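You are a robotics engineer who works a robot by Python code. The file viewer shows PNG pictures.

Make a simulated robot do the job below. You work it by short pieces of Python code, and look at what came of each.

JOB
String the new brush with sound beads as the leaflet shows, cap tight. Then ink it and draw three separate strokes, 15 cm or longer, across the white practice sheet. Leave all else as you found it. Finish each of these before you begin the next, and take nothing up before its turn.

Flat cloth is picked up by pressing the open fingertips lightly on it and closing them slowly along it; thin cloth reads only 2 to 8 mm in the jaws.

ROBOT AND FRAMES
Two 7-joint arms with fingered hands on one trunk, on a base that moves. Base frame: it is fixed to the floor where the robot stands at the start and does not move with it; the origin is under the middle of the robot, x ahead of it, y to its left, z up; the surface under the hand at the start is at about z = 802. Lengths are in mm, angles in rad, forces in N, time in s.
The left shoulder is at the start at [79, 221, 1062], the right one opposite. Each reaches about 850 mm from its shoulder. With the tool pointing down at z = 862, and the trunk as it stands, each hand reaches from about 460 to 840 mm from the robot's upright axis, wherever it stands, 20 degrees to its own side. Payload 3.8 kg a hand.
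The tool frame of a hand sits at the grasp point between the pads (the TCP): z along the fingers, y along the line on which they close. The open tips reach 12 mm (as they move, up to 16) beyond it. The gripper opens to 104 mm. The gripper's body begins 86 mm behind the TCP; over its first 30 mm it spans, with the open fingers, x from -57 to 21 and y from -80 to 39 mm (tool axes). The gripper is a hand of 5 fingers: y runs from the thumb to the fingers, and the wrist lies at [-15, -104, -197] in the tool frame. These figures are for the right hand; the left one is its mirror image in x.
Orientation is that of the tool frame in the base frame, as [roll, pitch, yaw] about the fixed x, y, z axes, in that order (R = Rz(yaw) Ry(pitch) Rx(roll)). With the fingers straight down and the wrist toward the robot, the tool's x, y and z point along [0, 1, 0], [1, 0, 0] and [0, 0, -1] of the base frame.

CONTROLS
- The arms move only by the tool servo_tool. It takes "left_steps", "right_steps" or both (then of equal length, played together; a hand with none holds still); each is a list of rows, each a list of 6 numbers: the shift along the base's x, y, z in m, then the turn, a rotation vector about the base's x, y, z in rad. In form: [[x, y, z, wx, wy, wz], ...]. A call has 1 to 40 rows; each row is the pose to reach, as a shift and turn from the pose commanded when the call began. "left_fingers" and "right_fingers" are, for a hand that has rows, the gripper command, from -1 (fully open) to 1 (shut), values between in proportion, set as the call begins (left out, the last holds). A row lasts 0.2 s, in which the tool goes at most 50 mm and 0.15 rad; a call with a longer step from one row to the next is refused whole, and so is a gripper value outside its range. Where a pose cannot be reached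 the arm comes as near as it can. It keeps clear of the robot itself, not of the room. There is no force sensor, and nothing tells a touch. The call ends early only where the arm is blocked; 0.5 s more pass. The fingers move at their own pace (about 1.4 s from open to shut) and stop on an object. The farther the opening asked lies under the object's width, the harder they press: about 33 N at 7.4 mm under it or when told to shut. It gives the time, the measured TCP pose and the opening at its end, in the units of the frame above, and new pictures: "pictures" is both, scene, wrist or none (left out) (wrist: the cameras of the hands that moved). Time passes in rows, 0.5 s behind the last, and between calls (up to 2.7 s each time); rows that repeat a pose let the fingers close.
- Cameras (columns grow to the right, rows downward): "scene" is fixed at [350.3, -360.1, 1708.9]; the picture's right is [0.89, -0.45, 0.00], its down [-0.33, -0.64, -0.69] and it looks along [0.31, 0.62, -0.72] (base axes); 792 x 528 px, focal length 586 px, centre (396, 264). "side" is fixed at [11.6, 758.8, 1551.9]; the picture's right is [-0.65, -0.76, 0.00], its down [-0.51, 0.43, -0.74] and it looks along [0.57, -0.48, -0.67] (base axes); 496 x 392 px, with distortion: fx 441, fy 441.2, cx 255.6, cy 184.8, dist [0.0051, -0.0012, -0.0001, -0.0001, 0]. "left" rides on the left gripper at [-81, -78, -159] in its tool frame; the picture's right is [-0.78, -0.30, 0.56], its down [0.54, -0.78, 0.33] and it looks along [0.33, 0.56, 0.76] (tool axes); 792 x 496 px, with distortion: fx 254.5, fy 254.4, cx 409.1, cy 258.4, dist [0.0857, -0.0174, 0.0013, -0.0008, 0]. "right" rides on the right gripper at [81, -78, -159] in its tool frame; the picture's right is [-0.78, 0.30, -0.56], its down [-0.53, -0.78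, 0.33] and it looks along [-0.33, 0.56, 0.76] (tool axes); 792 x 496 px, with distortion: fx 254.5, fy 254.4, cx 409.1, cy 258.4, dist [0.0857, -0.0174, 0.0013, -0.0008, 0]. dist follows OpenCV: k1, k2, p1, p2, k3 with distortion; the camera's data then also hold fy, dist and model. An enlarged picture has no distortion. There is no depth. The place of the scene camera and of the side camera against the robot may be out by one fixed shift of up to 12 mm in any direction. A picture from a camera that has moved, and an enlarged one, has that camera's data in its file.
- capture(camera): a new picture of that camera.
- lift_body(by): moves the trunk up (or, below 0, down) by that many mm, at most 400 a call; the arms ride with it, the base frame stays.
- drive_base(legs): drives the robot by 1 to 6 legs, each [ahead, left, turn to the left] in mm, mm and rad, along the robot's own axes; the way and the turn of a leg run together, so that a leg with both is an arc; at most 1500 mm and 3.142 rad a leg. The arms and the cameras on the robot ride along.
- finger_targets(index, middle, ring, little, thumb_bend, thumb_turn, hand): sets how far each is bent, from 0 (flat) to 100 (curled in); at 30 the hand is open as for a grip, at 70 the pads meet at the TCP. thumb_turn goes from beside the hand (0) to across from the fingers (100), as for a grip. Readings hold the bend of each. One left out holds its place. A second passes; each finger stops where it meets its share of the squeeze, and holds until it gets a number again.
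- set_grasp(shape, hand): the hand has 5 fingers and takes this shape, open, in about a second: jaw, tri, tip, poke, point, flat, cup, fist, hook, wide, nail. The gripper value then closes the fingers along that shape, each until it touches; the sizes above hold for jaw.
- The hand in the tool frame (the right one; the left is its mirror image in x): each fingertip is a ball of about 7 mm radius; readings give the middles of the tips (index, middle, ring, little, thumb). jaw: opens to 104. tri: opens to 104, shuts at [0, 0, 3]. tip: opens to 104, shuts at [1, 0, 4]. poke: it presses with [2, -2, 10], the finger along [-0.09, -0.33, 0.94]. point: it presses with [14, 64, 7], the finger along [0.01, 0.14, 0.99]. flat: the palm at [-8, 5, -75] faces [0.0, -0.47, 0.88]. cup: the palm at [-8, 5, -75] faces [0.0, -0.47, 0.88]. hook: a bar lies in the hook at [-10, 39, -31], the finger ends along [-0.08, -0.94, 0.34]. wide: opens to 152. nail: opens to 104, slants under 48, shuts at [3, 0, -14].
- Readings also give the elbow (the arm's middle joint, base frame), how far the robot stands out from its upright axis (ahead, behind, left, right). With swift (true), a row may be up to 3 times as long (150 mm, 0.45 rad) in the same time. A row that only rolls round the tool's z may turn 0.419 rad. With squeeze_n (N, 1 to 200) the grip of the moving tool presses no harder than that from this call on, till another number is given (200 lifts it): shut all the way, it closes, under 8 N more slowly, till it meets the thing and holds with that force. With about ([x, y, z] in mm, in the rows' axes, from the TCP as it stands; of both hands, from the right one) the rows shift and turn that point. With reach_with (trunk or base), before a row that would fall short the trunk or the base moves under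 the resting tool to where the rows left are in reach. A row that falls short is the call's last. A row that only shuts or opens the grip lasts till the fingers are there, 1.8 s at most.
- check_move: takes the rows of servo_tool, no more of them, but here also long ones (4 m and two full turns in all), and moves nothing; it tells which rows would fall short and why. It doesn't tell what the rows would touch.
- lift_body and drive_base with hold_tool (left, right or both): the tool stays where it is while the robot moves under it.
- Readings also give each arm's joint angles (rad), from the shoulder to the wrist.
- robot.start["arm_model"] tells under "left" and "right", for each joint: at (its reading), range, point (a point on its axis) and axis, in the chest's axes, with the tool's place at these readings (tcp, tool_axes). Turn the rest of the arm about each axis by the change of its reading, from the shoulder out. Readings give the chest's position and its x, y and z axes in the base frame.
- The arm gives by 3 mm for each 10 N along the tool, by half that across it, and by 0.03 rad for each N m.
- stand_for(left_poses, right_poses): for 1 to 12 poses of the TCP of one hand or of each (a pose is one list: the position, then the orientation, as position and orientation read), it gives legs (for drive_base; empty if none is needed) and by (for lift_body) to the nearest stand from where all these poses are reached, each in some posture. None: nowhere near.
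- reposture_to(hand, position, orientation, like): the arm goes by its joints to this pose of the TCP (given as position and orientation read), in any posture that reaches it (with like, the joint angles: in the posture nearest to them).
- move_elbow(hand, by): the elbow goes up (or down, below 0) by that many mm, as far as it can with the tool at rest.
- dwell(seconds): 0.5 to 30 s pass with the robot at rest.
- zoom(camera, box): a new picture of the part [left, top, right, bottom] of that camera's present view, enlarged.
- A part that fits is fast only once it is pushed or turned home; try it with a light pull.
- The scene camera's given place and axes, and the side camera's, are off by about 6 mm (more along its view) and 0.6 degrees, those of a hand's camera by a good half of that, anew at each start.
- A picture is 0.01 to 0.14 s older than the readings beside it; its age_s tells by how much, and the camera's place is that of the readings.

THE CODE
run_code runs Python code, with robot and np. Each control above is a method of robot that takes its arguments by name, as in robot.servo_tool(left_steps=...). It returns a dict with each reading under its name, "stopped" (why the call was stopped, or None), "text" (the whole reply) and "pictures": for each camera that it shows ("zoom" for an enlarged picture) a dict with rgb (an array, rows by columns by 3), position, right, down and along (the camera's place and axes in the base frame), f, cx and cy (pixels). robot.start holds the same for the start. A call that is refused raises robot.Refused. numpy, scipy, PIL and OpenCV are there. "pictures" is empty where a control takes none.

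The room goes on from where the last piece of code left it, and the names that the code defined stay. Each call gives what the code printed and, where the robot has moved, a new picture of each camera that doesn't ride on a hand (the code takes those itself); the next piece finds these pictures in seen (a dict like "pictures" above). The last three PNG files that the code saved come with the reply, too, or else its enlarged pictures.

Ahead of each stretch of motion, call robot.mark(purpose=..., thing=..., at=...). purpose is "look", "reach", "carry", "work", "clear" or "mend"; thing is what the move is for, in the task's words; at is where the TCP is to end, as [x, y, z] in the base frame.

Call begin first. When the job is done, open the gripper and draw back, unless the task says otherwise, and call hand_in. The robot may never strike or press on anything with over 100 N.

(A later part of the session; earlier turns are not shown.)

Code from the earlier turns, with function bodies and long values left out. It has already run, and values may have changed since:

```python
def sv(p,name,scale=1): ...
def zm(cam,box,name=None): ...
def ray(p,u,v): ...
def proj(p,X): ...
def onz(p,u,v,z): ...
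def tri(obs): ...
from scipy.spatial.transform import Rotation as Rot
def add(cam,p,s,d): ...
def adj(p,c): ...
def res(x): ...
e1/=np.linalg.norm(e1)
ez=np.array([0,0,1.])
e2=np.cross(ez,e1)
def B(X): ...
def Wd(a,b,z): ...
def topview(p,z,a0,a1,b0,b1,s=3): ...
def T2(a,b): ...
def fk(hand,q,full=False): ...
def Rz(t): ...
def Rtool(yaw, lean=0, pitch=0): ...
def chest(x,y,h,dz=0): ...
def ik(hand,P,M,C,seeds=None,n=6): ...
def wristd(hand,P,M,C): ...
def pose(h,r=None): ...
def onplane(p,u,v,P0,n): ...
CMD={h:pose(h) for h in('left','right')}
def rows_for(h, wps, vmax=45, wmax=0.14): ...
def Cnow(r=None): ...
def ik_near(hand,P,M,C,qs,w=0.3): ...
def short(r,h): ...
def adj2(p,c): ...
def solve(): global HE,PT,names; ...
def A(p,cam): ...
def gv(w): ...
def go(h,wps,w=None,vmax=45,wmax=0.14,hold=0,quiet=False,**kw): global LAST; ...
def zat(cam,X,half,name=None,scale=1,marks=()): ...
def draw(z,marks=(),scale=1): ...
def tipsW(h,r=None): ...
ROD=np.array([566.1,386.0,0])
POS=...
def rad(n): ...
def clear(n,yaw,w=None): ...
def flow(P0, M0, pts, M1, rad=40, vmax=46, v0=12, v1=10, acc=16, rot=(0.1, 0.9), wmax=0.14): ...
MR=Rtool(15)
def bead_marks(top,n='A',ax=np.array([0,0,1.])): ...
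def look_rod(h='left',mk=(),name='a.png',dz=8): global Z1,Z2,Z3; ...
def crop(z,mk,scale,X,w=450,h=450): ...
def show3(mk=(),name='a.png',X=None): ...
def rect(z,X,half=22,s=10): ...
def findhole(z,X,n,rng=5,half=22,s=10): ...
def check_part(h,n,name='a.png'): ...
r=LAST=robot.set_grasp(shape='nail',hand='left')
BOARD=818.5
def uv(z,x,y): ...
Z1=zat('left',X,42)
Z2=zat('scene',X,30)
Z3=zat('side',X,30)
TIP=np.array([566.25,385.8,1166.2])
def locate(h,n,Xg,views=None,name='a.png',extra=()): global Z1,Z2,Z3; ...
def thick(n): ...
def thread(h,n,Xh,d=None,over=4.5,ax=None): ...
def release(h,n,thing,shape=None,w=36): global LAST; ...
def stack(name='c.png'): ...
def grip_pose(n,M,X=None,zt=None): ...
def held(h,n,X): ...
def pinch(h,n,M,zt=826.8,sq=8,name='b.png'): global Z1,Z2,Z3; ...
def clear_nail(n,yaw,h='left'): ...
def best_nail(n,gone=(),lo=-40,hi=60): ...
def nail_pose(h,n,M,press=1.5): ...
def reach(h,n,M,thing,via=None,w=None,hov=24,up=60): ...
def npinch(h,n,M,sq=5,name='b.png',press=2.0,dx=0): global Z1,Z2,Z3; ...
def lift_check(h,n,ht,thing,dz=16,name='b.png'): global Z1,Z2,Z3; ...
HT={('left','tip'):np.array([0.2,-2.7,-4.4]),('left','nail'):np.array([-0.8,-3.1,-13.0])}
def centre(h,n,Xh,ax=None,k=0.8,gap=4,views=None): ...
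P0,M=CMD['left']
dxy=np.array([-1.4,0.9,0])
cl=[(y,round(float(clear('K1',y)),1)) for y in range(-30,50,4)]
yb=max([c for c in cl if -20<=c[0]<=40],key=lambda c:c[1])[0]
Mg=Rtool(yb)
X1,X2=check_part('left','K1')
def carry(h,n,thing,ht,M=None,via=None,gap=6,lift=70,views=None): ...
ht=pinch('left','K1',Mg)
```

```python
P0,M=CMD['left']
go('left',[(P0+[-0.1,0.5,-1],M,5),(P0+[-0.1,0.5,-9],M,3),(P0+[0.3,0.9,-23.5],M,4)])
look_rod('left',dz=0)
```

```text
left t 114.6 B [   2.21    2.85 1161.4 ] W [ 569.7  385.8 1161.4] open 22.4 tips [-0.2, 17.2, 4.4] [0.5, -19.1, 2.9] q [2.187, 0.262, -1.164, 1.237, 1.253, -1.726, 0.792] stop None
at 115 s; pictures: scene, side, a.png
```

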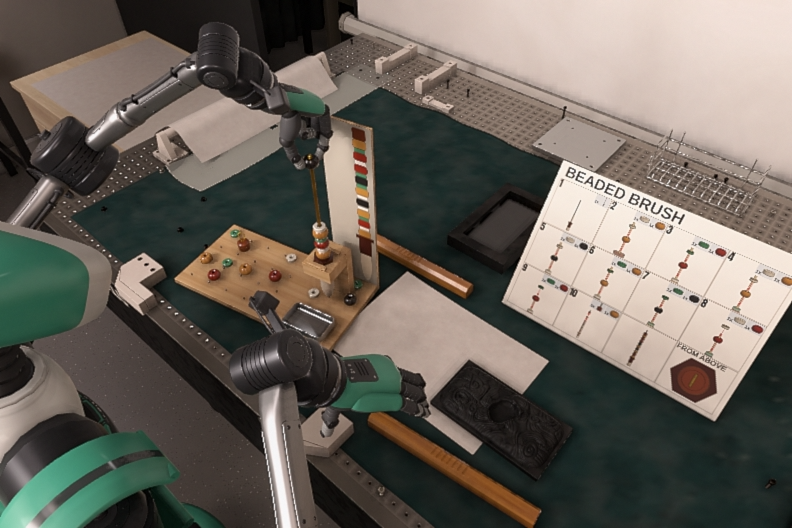

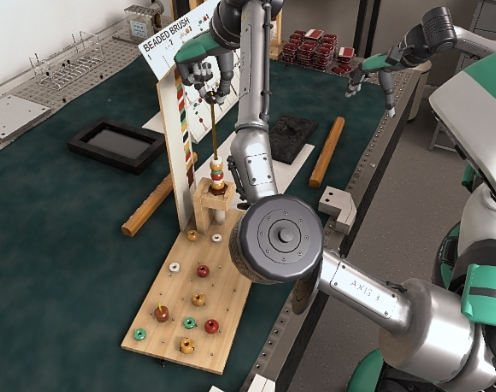

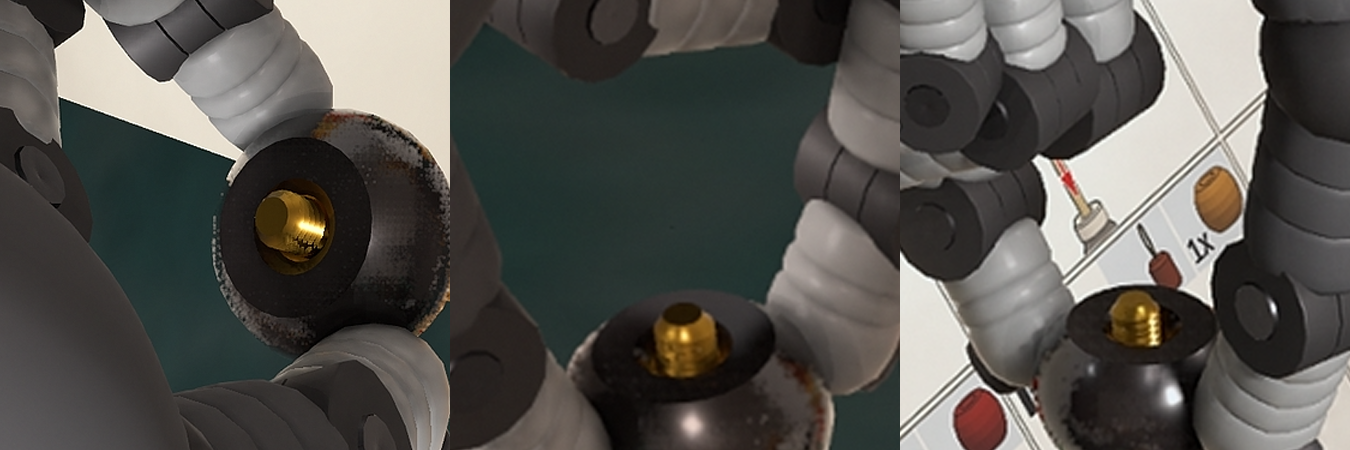

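```python
release('left','K1','first black bead','nail')
stack()
print(best_nail('W3'))
Mg=Rtool(-10)
reach('left','W3',Mg,'third white spacer',w=31,hov=26)
X1,X2=check_part('left','W3')
```

```text
[(-10, np.float64(5.6))]
left t 119.4 B [-132.68   59.97  836.  ] W [540.3 529.3 836. ] open 31.1 tips [-1.8, 23.0, -12.6] [-2.0, -23.5, -15.3] q [1.492, 0.867, -1.232, 1.672, 1.236, -1.045, 0.229] stop None
W3 hand cam shift [-0.8 -0.   0. ] 1.1  scene [-0.7  0.6  0. ] 1.25
at 119 s; pictures: scene, side, c.png, a.png
```

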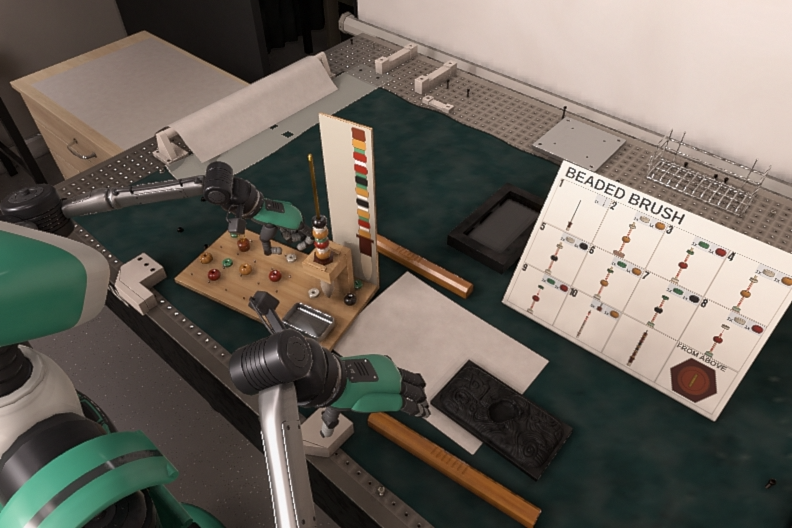

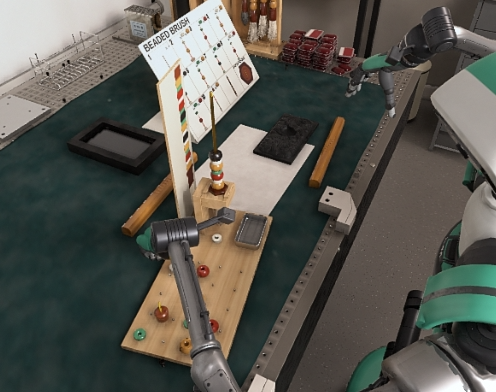

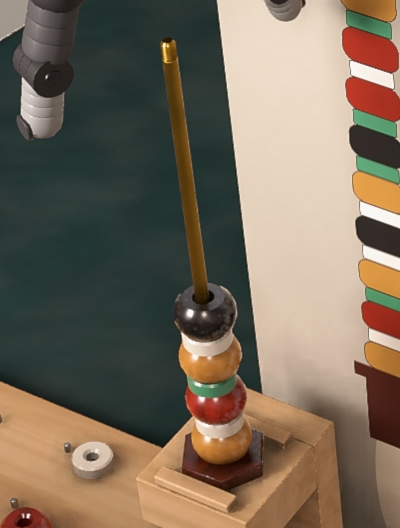

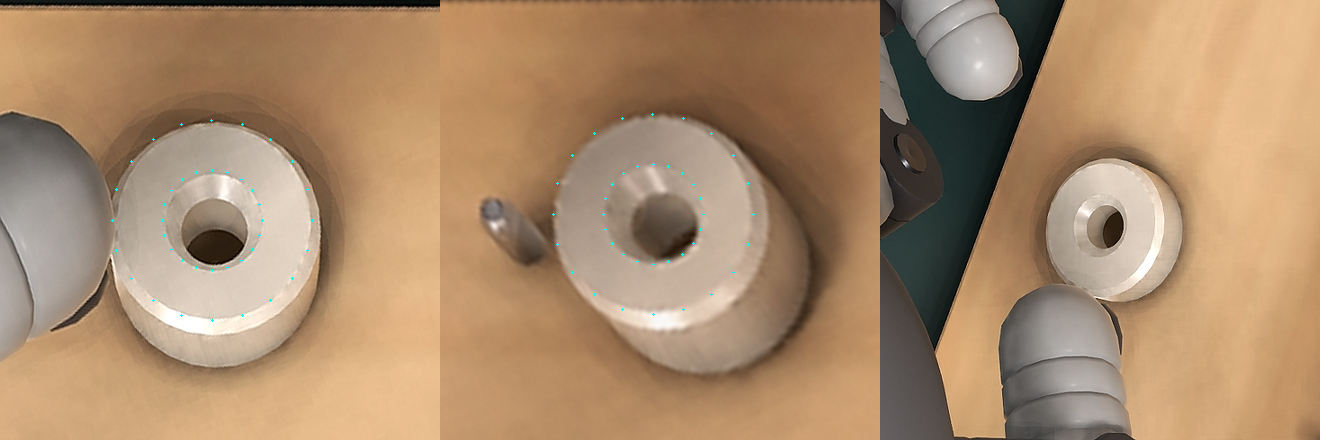

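```python
POS['W3']=0.7*X1+0.3*X2
ht=npinch('left','W3',Mg,name='c.png',press=4)
if 14.5<LAST['left_opening']<20 and abs(ht[0]+2)<2.5:
    ok,ht2=lift_check('left','W3',ht,'third white spacer onto the rod',dz=18)
    if ok: Xh,ax=carry('left','W3','third white spacer onto the rod',HT['left','nail'],lift=50,gap=7)
```

```text
down [0.47 0.3  2.2 ]
left t 122.0 B [-133.44   59.04  810.3 ] W [539.1 529.4 810.3] open 19.2 tips [-3.1, 14.2, -15.2] [-1.6, -16.6, -15.7] q [1.461, 0.873, -1.269, 1.665, 1.21, -0.977, 0.23] stop None
in tool [ -1.24  -3.01 -15.13] 1.23
left t 123.0 B [-133.99   57.71  824.6 ] W [537.7 529.1 824.6] open 16.8 tips [-2.0, 15.0, -13.6] [-2.6, -16.7, -14.6] q [1.482, 0.874, -1.253, 1.674, 1.225, -1.014, 0.23] stop None
after lift [ -0.19  -1.52 -14.  ] 1.28 1.8
left t 126.3 B [  -0.27    4.55 1166.7 ] W [ 569.7  388.8 1166.7] open 15.7 tips [-3.0, 15.5, -12.6] [-2.6, -16.7, -14.6] q [2.215, 0.258, -1.187, 1.21, 1.279, -1.717, 0.78] stop None
hole-tip [ 0.81  1.62 14.41] [0.13, 0.13] all [ 1.28  1.38 14.33] [0.63, 0.6, 0.08] tool [ -0.67  -2.93 -13.9 ] axis [0.03 0.03 1.  ] arm err [ 0.66  1.42 -0.5 ]
at 126 s; pictures: scene, side, c.png, b.png, a.png
```

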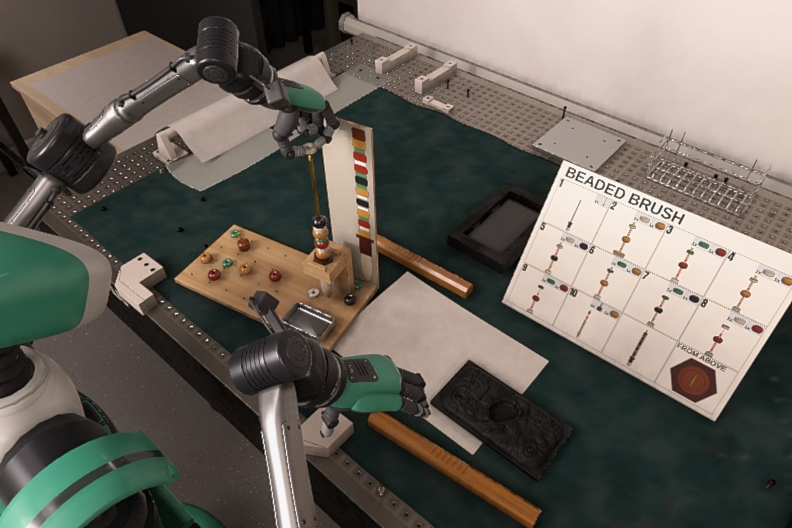

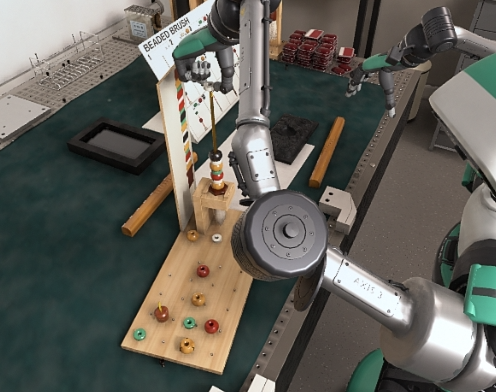

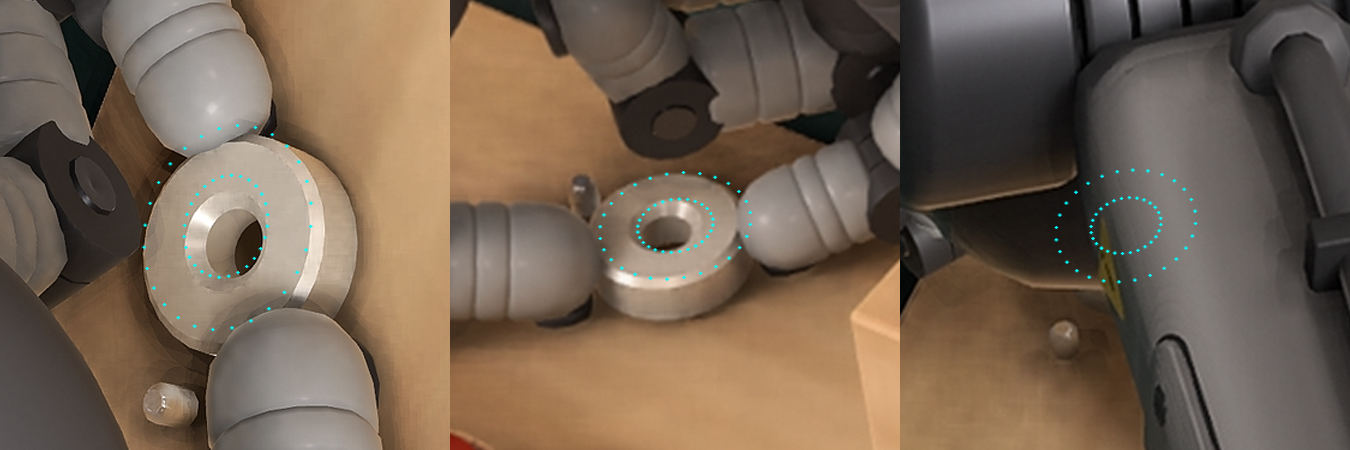

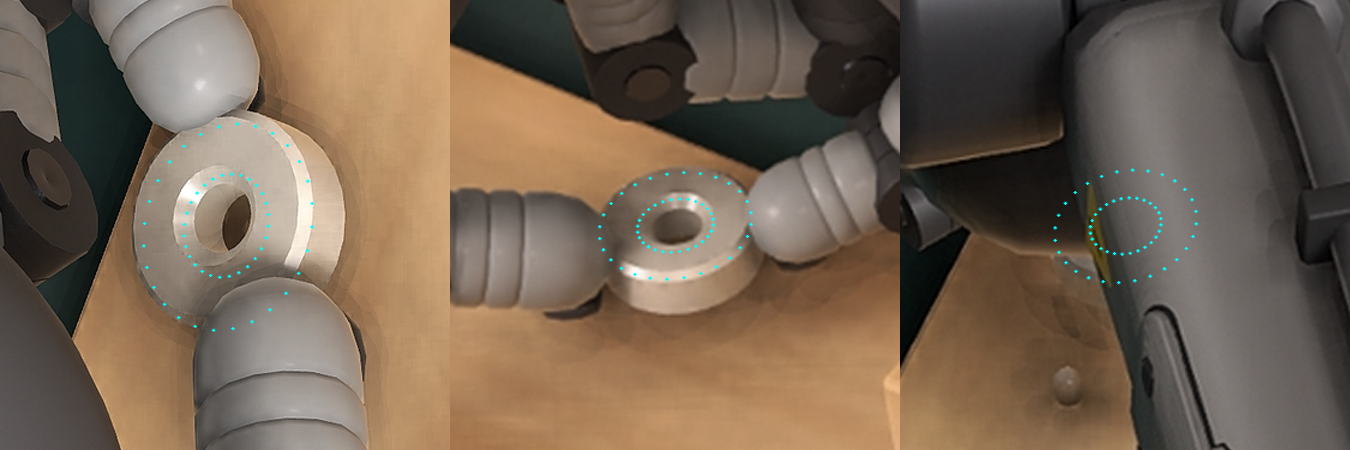

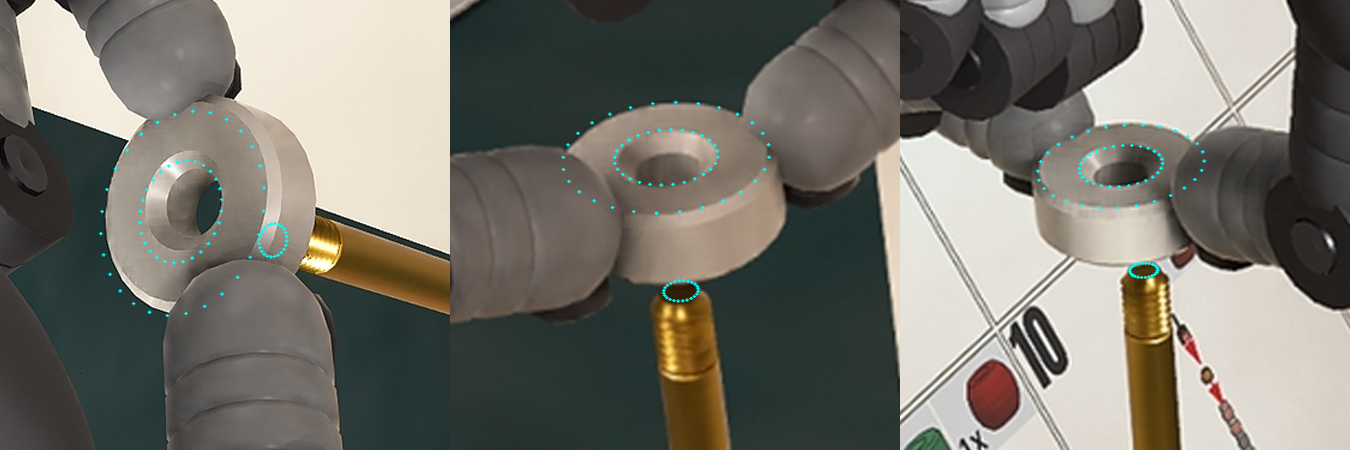

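```python
thread('left','W3',Xh,d=(TIP-Xh)[:2]-[0.8,0])
def caps(chain,step=6):
    out=[]
    for (p,r_),(q,s_) in zip(chain[:-1],chain[1:]):
        p=np.array(p,float); q=np.array(q,float); n=max(1,int(np.linalg.norm(q-p)/step))
        out+=[np.r_[p+(q-p)*t,r_+(s_-r_)*t] for t in np.linspace(0,1,n+1)]
    return out
def hand_model(h,shape,w=37):
    d=(w-37)/2; S={}
    if shape=='tip':
        S['thumb']=caps([((0,-27-d,3.3),7.5),((0,-41-.7*d,-15),9.5),((0,-48-.3*d,-44),13),((0,-41,-64),18),((0,-32,-84),15)])
        S['index']=caps([((0,25+d,3.5),7.3),((0,31+.8*d,-8),8.5),((0,37+.5*d,-30),9.5),((-4,30,-72),12)])
    elif shape=='nail':
        d=(w-32)/2
        S['thumb']=caps([((-2,-23-d,-15.3),7.5),((-2,-48-d,-18),9.3),((-1,-52-.5*d,-46),13),((0,-43,-64),18),((0,-32,-84),15)])
        S['index']=caps([((-2,23+d,-14.3),7.3),((-2,39+d,-22),8.5),((-2,49+.5*d,-40),9.5),((-4,30,-72),12)])
    S['curl']=caps([((12,32,-68),11),((10,28,-31),9),((9,-1,-31),8.5),((9,-3,-47),7.5)])+caps([((29,28,-72),11),((27,24,-36),9),((26,-5,-39),8.5)])+caps([((46,20,-78),11),((44,12,-45),9),((40,-12,-52),8.5)])
    S['palm']=sum([caps([((x,22-0.15*max(x,0),-76),14),((x*0.75+4,-38,-116),17)],10) for x in (-7,10,27,43)],[])
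    S['wrist']=caps([((15,-57,-135),42),((15,-75,-160),44),((15,-104,-197),58)],15)
    S['cam']=caps([((-87,-88,-173),27),((-85,-92,-180),20),((-30,-85,-172),10)],12)
    for k in S:
        S[k]=np.array(S[k])
        if h=='right': S[k][:,0]*=-1
    return S
def sdbox(Q,lo,hi):
    lo=np.array(lo,float); hi=np.array(hi,float); q=np.abs(Q-(lo+hi)/2)-(hi-lo)/2
    return np.linalg.norm(np.maximum(q,0),axis=1)+np.minimum(q.max(1),0)
def sdcyl(Q,c,r_,z0,z1):
    q=np.stack([np.linalg.norm(Q[:,:2]-c,axis=1)-r_,np.abs(Q[:,2]-(z0+z1)/2)-(z1-z0)/2],1)
    return np.linalg.norm(np.maximum(q,0),axis=1)+np.minimum(q.max(1),0)
STACK=1040
def env(Q,skip=()):
    D={'post':sdbox(Q,(-29.3,31,800),(30,45.7,936)),'block':sdbox(Q,(-29.3,-27.3,908.5),(30,45.7,941)),'card':sdbox(Q,(-35,78.3,800),(64.7,84,1187)),
       'stack':sdcyl(Q,(0,0),13.3,940,STACK),'rod':sdcyl(Q,(0,0),3,940,1166),'hair':sdcyl(Q,(0,0),12.5,836,910),'tray':sdbox(Q,(-42.5,-98,800),(45,-45,835))}
    for n in POS:
        if n not in skip: D[n]=sdcyl(Q,B(POS[n])[:2],rad(n)-(0 if n[0] in 'GW' else 0.5),800,POS[n][2]+(22 if n=='cap' else 0))
    return D
def clearance(h,S,P,M,skip=(),top=4):
    out=[]
    for k,s_ in S.items():
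        Wp=P+s_[:,:3]@M.T; Q=np.stack([(Wp-ROD)@e1,(Wp-ROD)@e2,Wp[:,2]],1)
        for e,dd in env(Q,skip).items(): out.append((round(float((dd-s_[:,3]).min()),1),k,e))
        if k not in('thumb','index'): out.append((round(float((Q[:,2]-s_[:,3]).min()-BOARD),1),k,'board'))
    return sorted(out)[:top]
P,M=pose('left'); S=hand_model('left','nail',20)
mk=[('ball',P+M@s_[:3],s_[3]) for k in S for s_ in S[k][::3]]
zat('scene',P+[-40,-10,80],95,'b.png',1.5,mk); zat('side',P+[-20,0,30],70,'c.png',2,mk)
S=hand_model('left','tip',35)
for lean in (20,25,30,35):
    for yaw in (30,36,42,48,54):
        M=Rtool(yaw,lean); print(lean,yaw,clearance('left',S,grip_pose('A4',M),M,['A4'],3))
```

```text
left t 127.8 B [   1.89    2.22 1147.8 ] W [ 569.   385.7 1147.8] open 15.7 tips [-3.0, 15.5, -12.6] [-2.6, -16.7, -14.6] q [2.176, 0.286, -1.192, 1.283, 1.264, -1.705, 0.82] stop None
20 30 [(1.9, 'index', 'card'), (8.7, 'thumb', 'W4'), (9.5, 'cam', 'stack')]
20 36 [(2.7, 'cam', 'stack'), (4.3, 'index', 'card'), (7.1, 'thumb', 'W4')]
20 42 [(-3.8, 'cam', 'stack'), (6.0, 'thumb', 'W4'), (6.5, 'cam', 'rod')]
20 48 [(-9.7, 'cam', 'stack'), (0.6, 'cam', 'rod'), (4.3, 'thumb', 'post')]
20 54 [(-14.4, 'cam', 'stack'), (-4.1, 'cam', 'rod'), (1.8, 'thumb', 'post')]
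25 30 [(1.9, 'index', 'card'), (8.9, 'thumb', 'W4'), (11.6, 'thumb', 'post')]
25 36 [(4.3, 'index', 'card'), (7.2, 'thumb', 'W4'), (9.2, 'thumb', 'post')]
25 42 [(6.0, 'thumb', 'W4'), (6.7, 'cam', 'stack'), (6.8, 'index', 'card')]
25 48 [(-0.2, 'cam', 'stack'), (4.3, 'thumb', 'post'), (5.2, 'thumb', 'W4')]
25 54 [(-6.7, 'cam', 'stack'), (1.8, 'thumb', 'post'), (3.6, 'cam', 'rod')]
30 30 [(1.9, 'index', 'card'), (9.1, 'thumb', 'W4'), (11.6, 'thumb', 'post')]
30 36 [(4.2, 'index', 'card'), (7.3, 'thumb', 'W4'), (9.2, 'thumb', 'post')]
30 42 [(5.9, 'thumb', 'W4'), (6.8, 'index', 'card'), (6.8, 'thumb', 'post')]
30 48 [(4.3, 'thumb', 'post'), (4.8, 'thumb', 'W4'), (9.4, 'index', 'card')]
30 54 [(1.8, 'thumb', 'post'), (4.4, 'thumb', 'W4'), (6.3, 'cam', 'stack')]
35 30 [(1.9, 'index', 'card'), (9.3, 'thumb', 'W4'), (11.6, 'thumb', 'post')]
35 36 [(4.2, 'index', 'card'), (7.4, 'thumb', 'W4'), (9.2, 'thumb', 'post')]
35 42 [(5.8, 'thumb', 'W4'), (6.8, 'index', 'card'), (6.8, 'thumb', 'post')]
35 48 [(4.3, 'thumb', 'post'), (4.5, 'thumb', 'W4'), (9.4, 'index', 'card')]
35 54 [(1.8, 'thumb', 'post'), (3.9, 'thumb', 'W4'), (12.0, 'index', 'card')]
at 128 s; pictures: scene, side, a.png, b.png, c.png
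```

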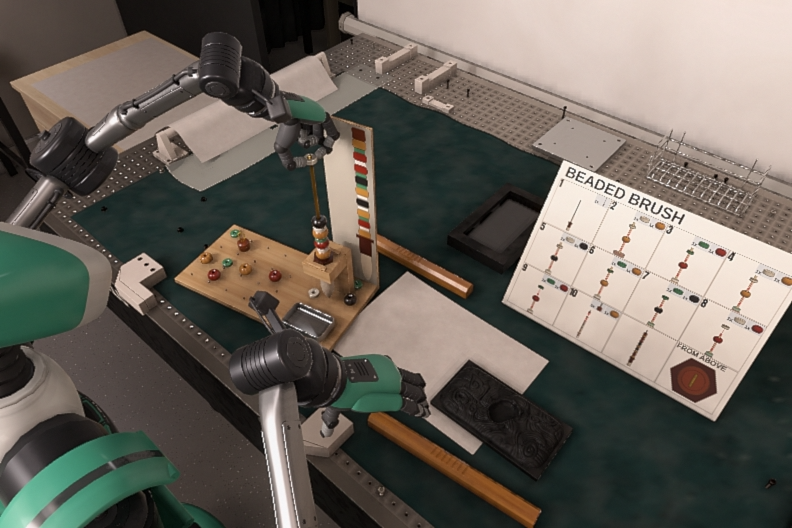

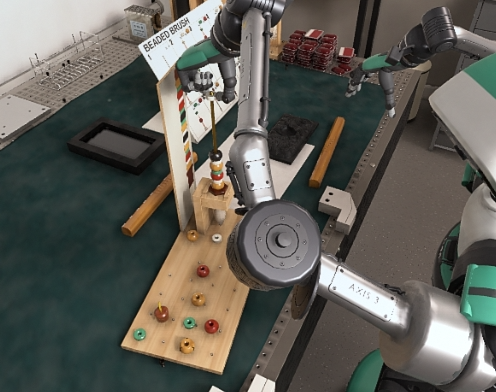

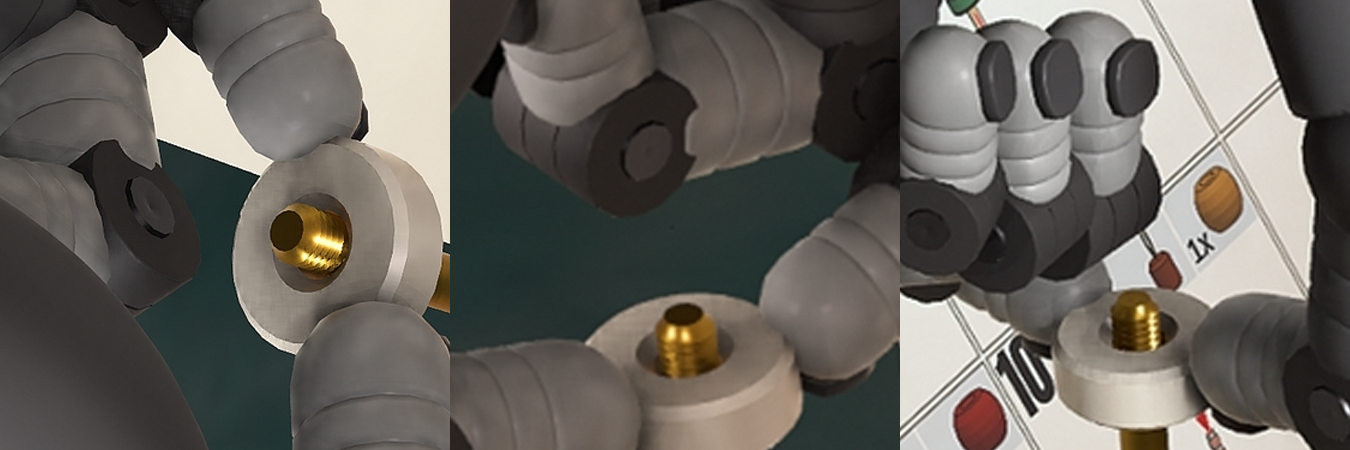

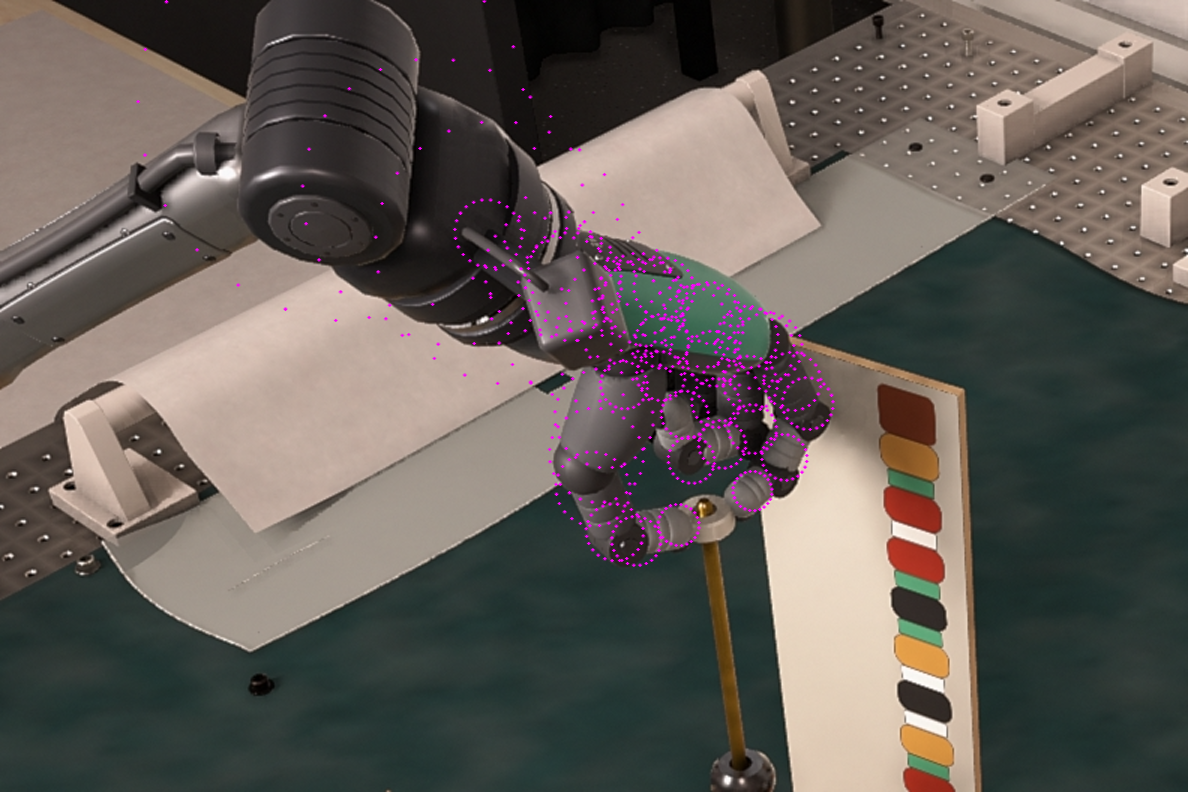

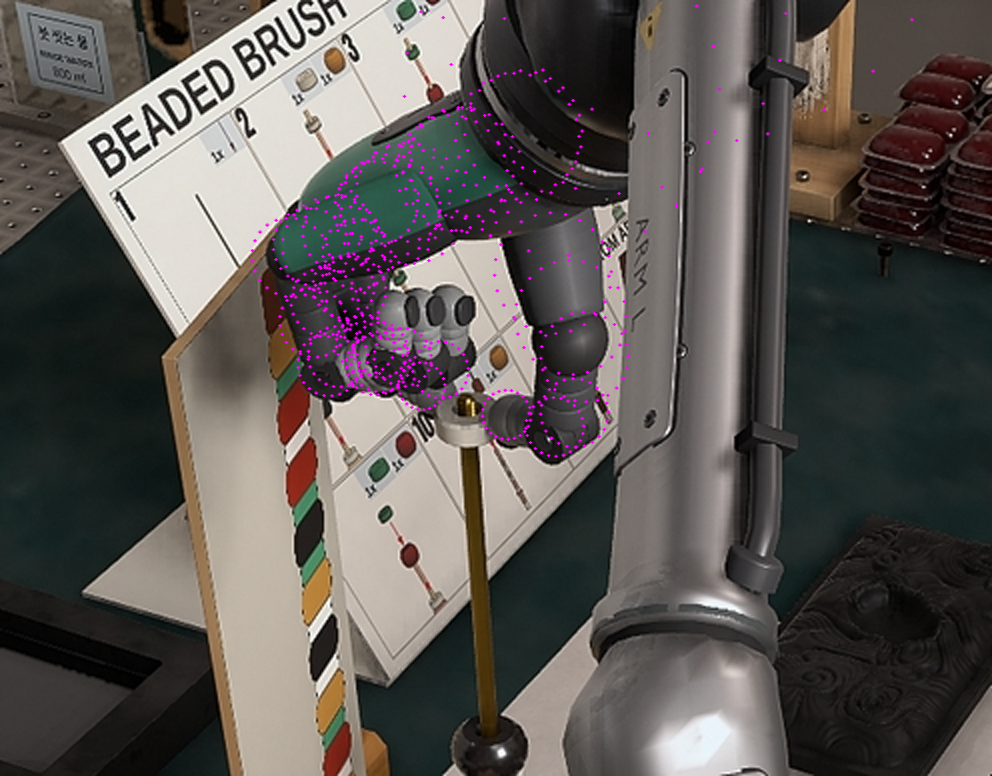

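```python
release('left','W3','third white spacer','tip')
stack()
def path_clear(h,wp,S,skip=(),top=3):
    res_=[]
    for i,w_ in enumerate(wp):
        c=clearance(h,S,w_[0],w_[1],skip,1)[0]; res_.append((c[0],i,c[1],c[2]))
    return sorted(res_)[:top]
def dense(h,wp,k=3):
    out=[]; Pa,Ma=CMD[h]
    for w_ in wp:
        rv=Rot.from_matrix(w_[1]@Ma.T).as_rotvec()
        for t in np.arange(1,k+1)/k: out.append((Pa+(w_[0]-Pa)*t,Rot.from_rotvec(rv*t).as_matrix()@Ma))
        Pa,Ma=w_[0],w_[1]
    return out
STACK=944.5+4*16.4+4*7
Mg=Rtool(42,30); Pg=grip_pose('A4',Mg,zt=826.4); ap=-0.62*e1+0.78*ez
P0,M0=CMD['left']
wp=flow(P0,M0,[P0+M0[:,0]*70-15*e2+[0,0,8],Pg+ap*130+[0,0,40],Pg+ap*28],Mg,rad=40,rot=(0.12,0.75))
S=hand_model('left','tip',40)
print(len(wp),path_clear('left',dense('left',wp),S,['A4']))
print(robot.check_move(left_steps=rows_for('left',wp+[(Pg,Mg)]))['text'][:300])
```

```text
11 [(8.0, 0, 'curl', 'rod'), (10.9, 1, 'curl', 'rod'), (14.1, 2, 'curl', 'rod')]
every row is in reach
left fingertips at the last pose, as now bent (base frame): [[624.0, 491.0, 828.0], [557.0, 473.0, 866.0], [542.0, 485.0, 865.0], [533.0, 494.0, 865.0], [537.0, 413.0, 829.0]]
at 130 s; pictures: scene, side, c.png
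```

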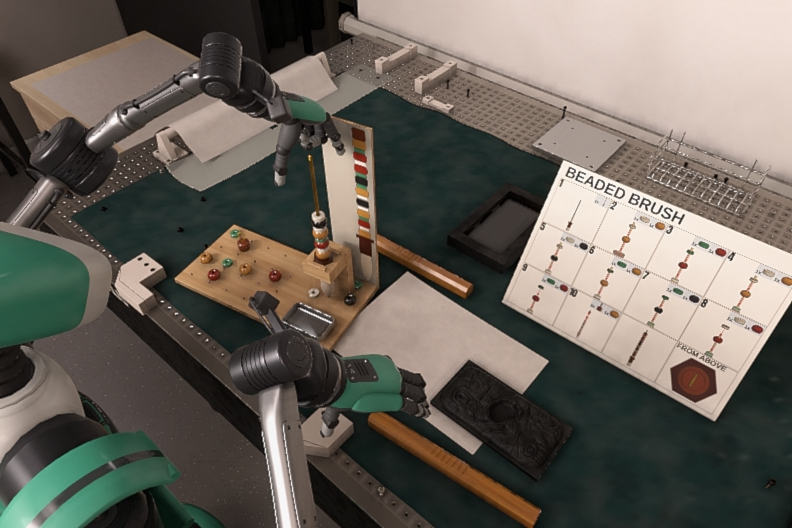

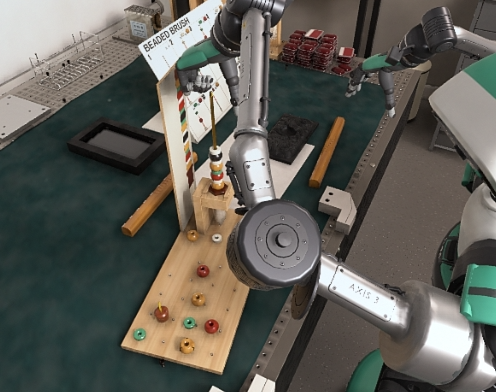

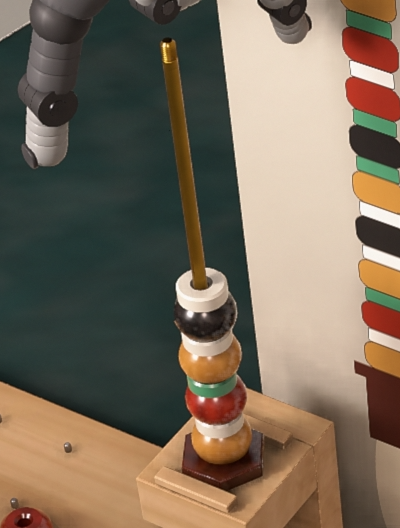

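```python
robot.mark(purpose='reach',thing='third amber bead',at=[float(x) for x in Pg])
go('left',wp,w=35)
X1,X2=check_part('left','A4')
zat('left',POS['A4'],90,'b.png',1.5)
zat('side',POS['A4']+[0,0,60],70,'c.png',2)
```

```text
left t 133.5 B [-65.09  50.24 851.3 ] W [570.6 468.1 851.3] open 35.5 tips [0.4, 24.0, 3.7] [0.4, -24.9, 2.5] q [1.449, 0.815, -1.274, 1.859, 0.747, -1.091, 1.642] stop None
A4 hand cam shift [1.5 1.6 0. ] 1.42  scene [-3.8  3.   0. ] 0.79
at 133 s; pictures: scene, side, a.png, b.png, c.png
```

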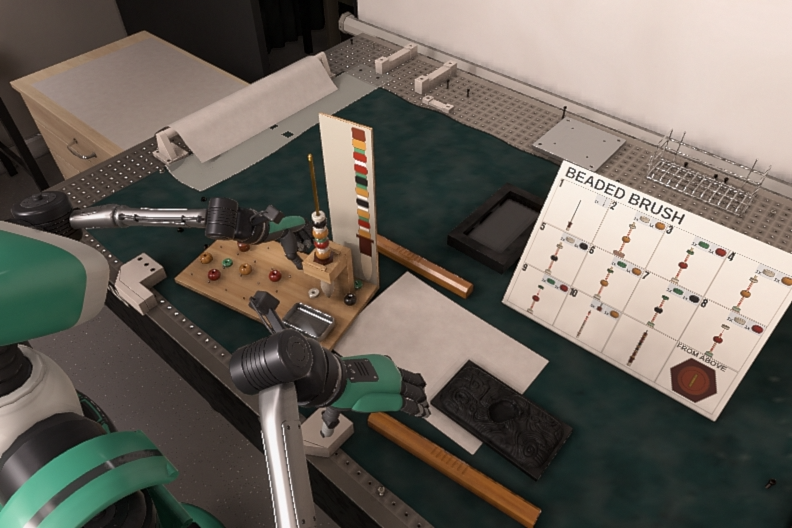

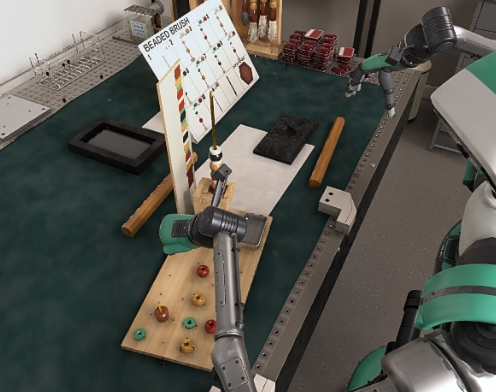

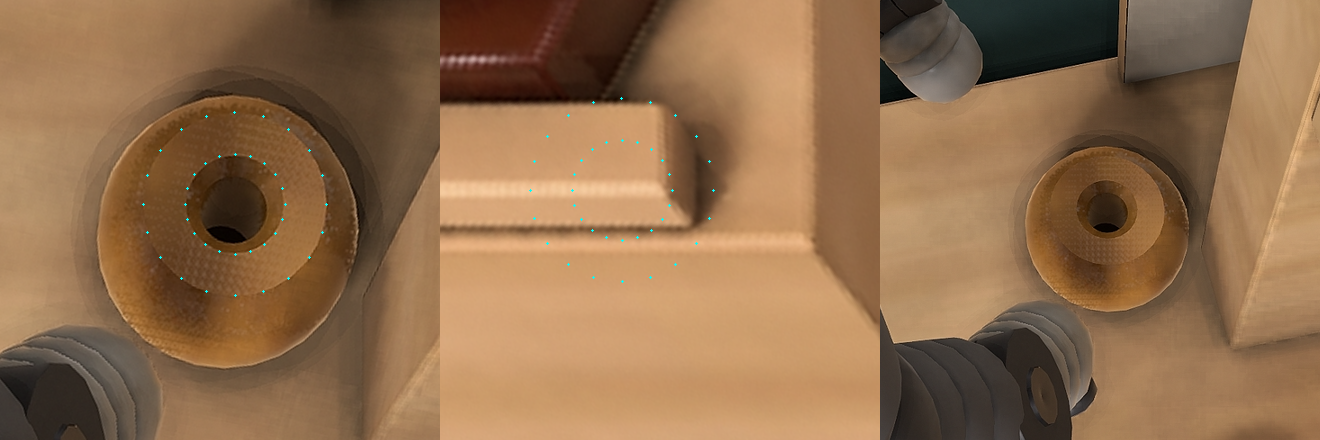

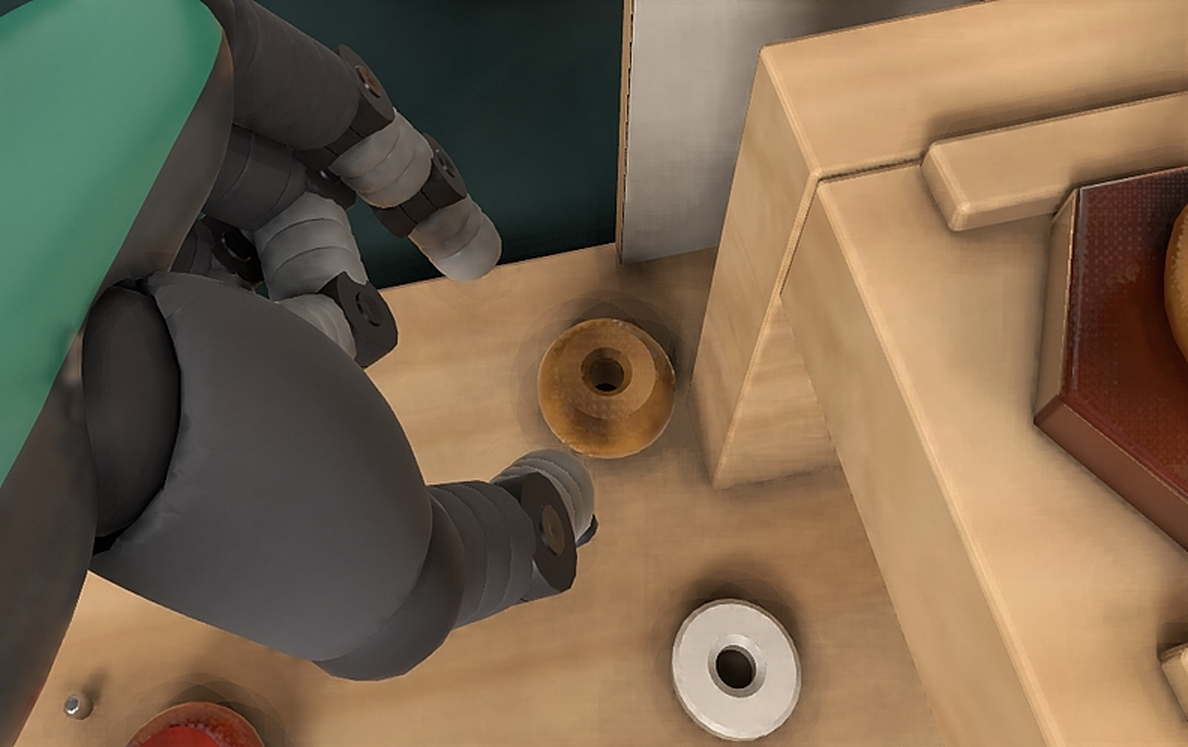

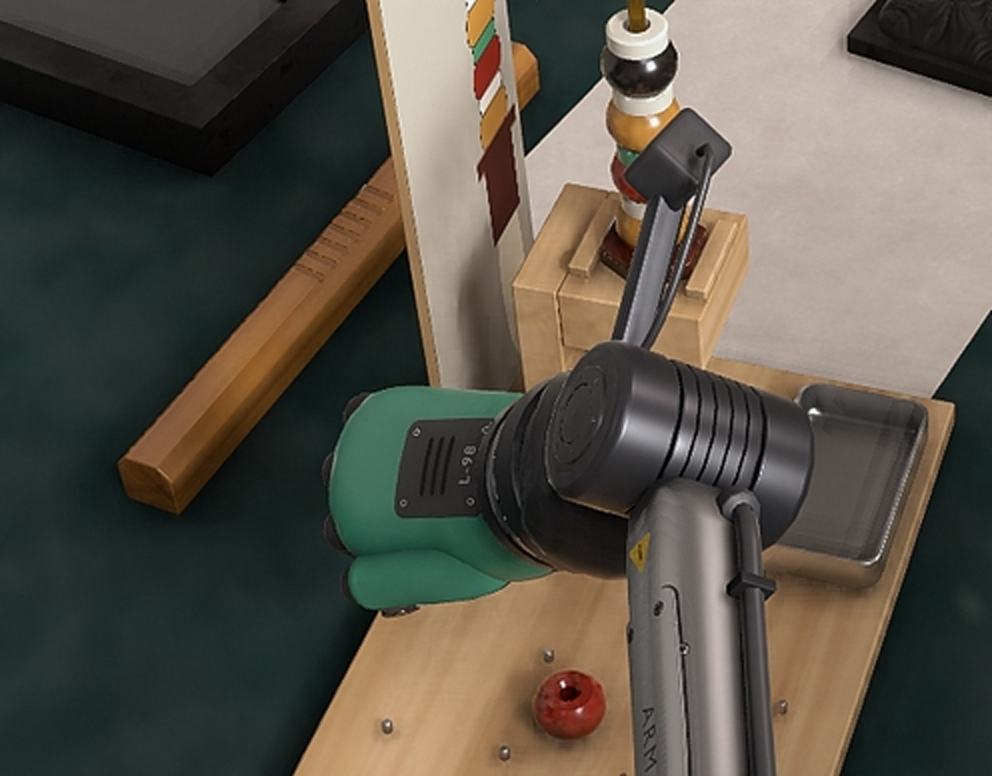

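```python
def pinch2(h,n,M,ap,zt=826.4,sq=8,name='b.png'):
    global Z1,Z2,Z3
    Pg=grip_pose(n,M,zt=zt); X=POS[n]
    err=pose(h)[0]-CMD[h][0]; Pg[:2]-=0.5*err[:2]
    go(h,[(Pg+ap*16,M,14),(Pg+ap*6,M,10),(Pg+ap*1.5,M,5),(Pg,M,5)],quiet=True)
    print('down',pose(h)[0]-Pg)
    Z1=zat(h,X,60,'c.png',1)
    return Pg
POS['A4']=X1
Pg=pinch2('left','A4',Mg,ap)
```

```text
down [ 0.07 -0.91  1.54]
at 135 s; pictures: scene, side, c.png
```

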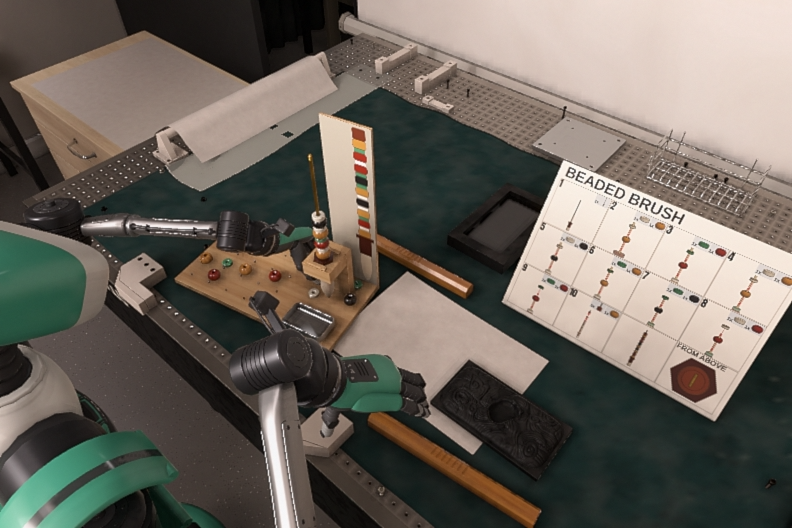

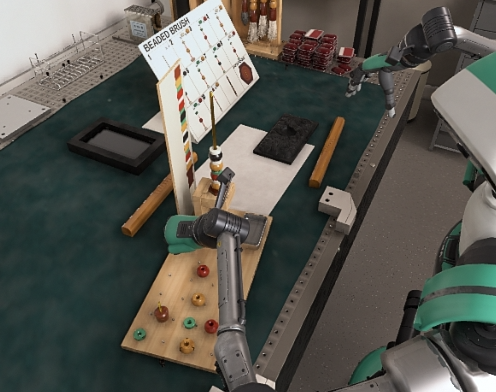

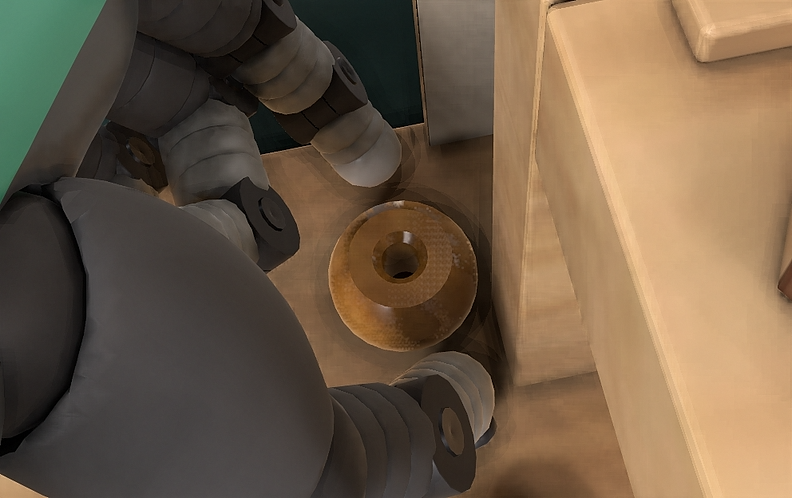

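```python
Pg=Pg-1.3*e1-[0,0,1.2]
go('left',[(Pg,Mg)],hold=0,quiet=True)
go('left',[(Pg,Mg)],w=0,squeeze_n=8,hold=2)
X=POS['A4']; Z1=zat('left',X,42); sv(crop(Z1,bead_marks(X)[:2],1.2,X),'b.png'); ht=held('left','A4',X)
Ml=Rtool(20,30)
for yaw in (10,20,30,40):
    Ml=Rtool(yaw,30); Ph=TIP+[0,0,-3]-Ml@ht; print(yaw,clearance('left',hand_model('left','tip',26),Ph,Ml,['A4'],2),clearance('left',hand_model('left','tip',104),Ph,Ml,['A4'],2))
```

```text
left t 136.2 B [-46.82  51.39 828.1 ] W [581.9 453.7 828.1] open 23.1 tips [-0.9, 18.4, 3.1] [-2.3, -18.7, 2.2] q [1.414, 0.754, -1.292, 1.813, 0.682, -1.073, 1.672] stop None
in tool [-5.4  -1.66 -4.58] 1.42
10 [(9.2, 'thumb', 'rod'), (11.0, 'index', 'rod')] [(11.2, 'index', 'card'), (17.4, 'curl', 'rod')]
20 [(9.3, 'thumb', 'rod'), (10.9, 'index', 'rod')] [(10.6, 'index', 'card'), (17.4, 'curl', 'rod')]
30 [(9.3, 'thumb', 'rod'), (10.9, 'index', 'rod')] [(10.0, 'index', 'card'), (17.4, 'curl', 'rod')]
40 [(9.4, 'thumb', 'rod'), (10.9, 'index', 'rod')] [(11.2, 'index', 'card'), (17.4, 'curl', 'rod')]
at 136 s; pictures: scene, side, b.png
```

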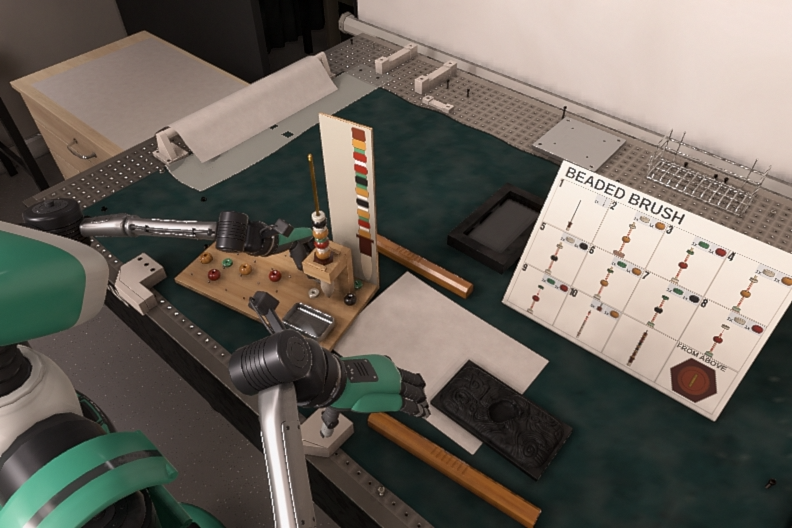

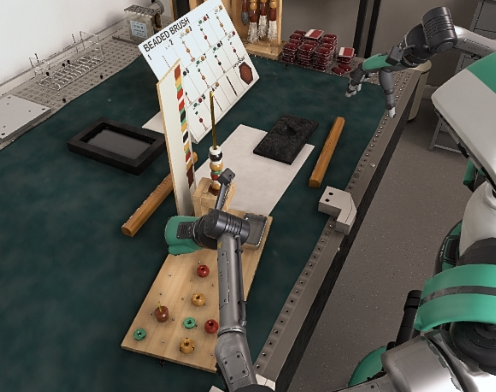

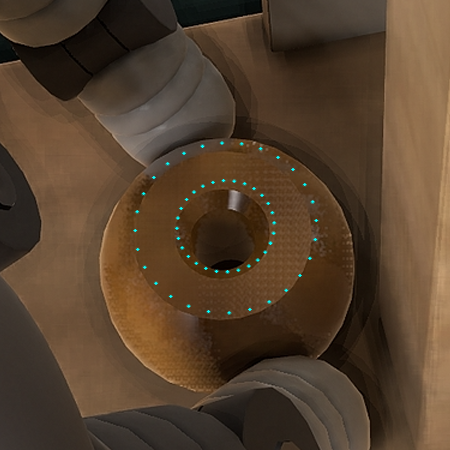

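```python
Ml=Rtool(15,30); P0,M0=CMD['left']
Xh,ax=carry('left','A4','third amber bead onto the rod',ht+[0.3,-1.2,0.8],M=Ml,via=[P0+ap*75],gap=8)
```

```text
left t 139.4 B [  -0.93    2.7  1184.7 ] W [ 567.8  388.3 1184.7] open 22.1 tips [0.1, 19.1, 3.2] [-1.2, -18.4, 3.4] q [2.03, 0.471, -1.002, 1.37, 1.459, -1.471, 0.977] stop None
hole-tip [-2.19 -3.98 24.1 ] [1.4, 1.4] all [-0.99 -1.73 24.08] [3.56, 0.32, 3.52] tool [-7.39 -5.28 -2.18] axis [0.   0.14 0.99] arm err [-0.56 -0.68 -0.08]
at 139 s; pictures: scene, side, a.png
```

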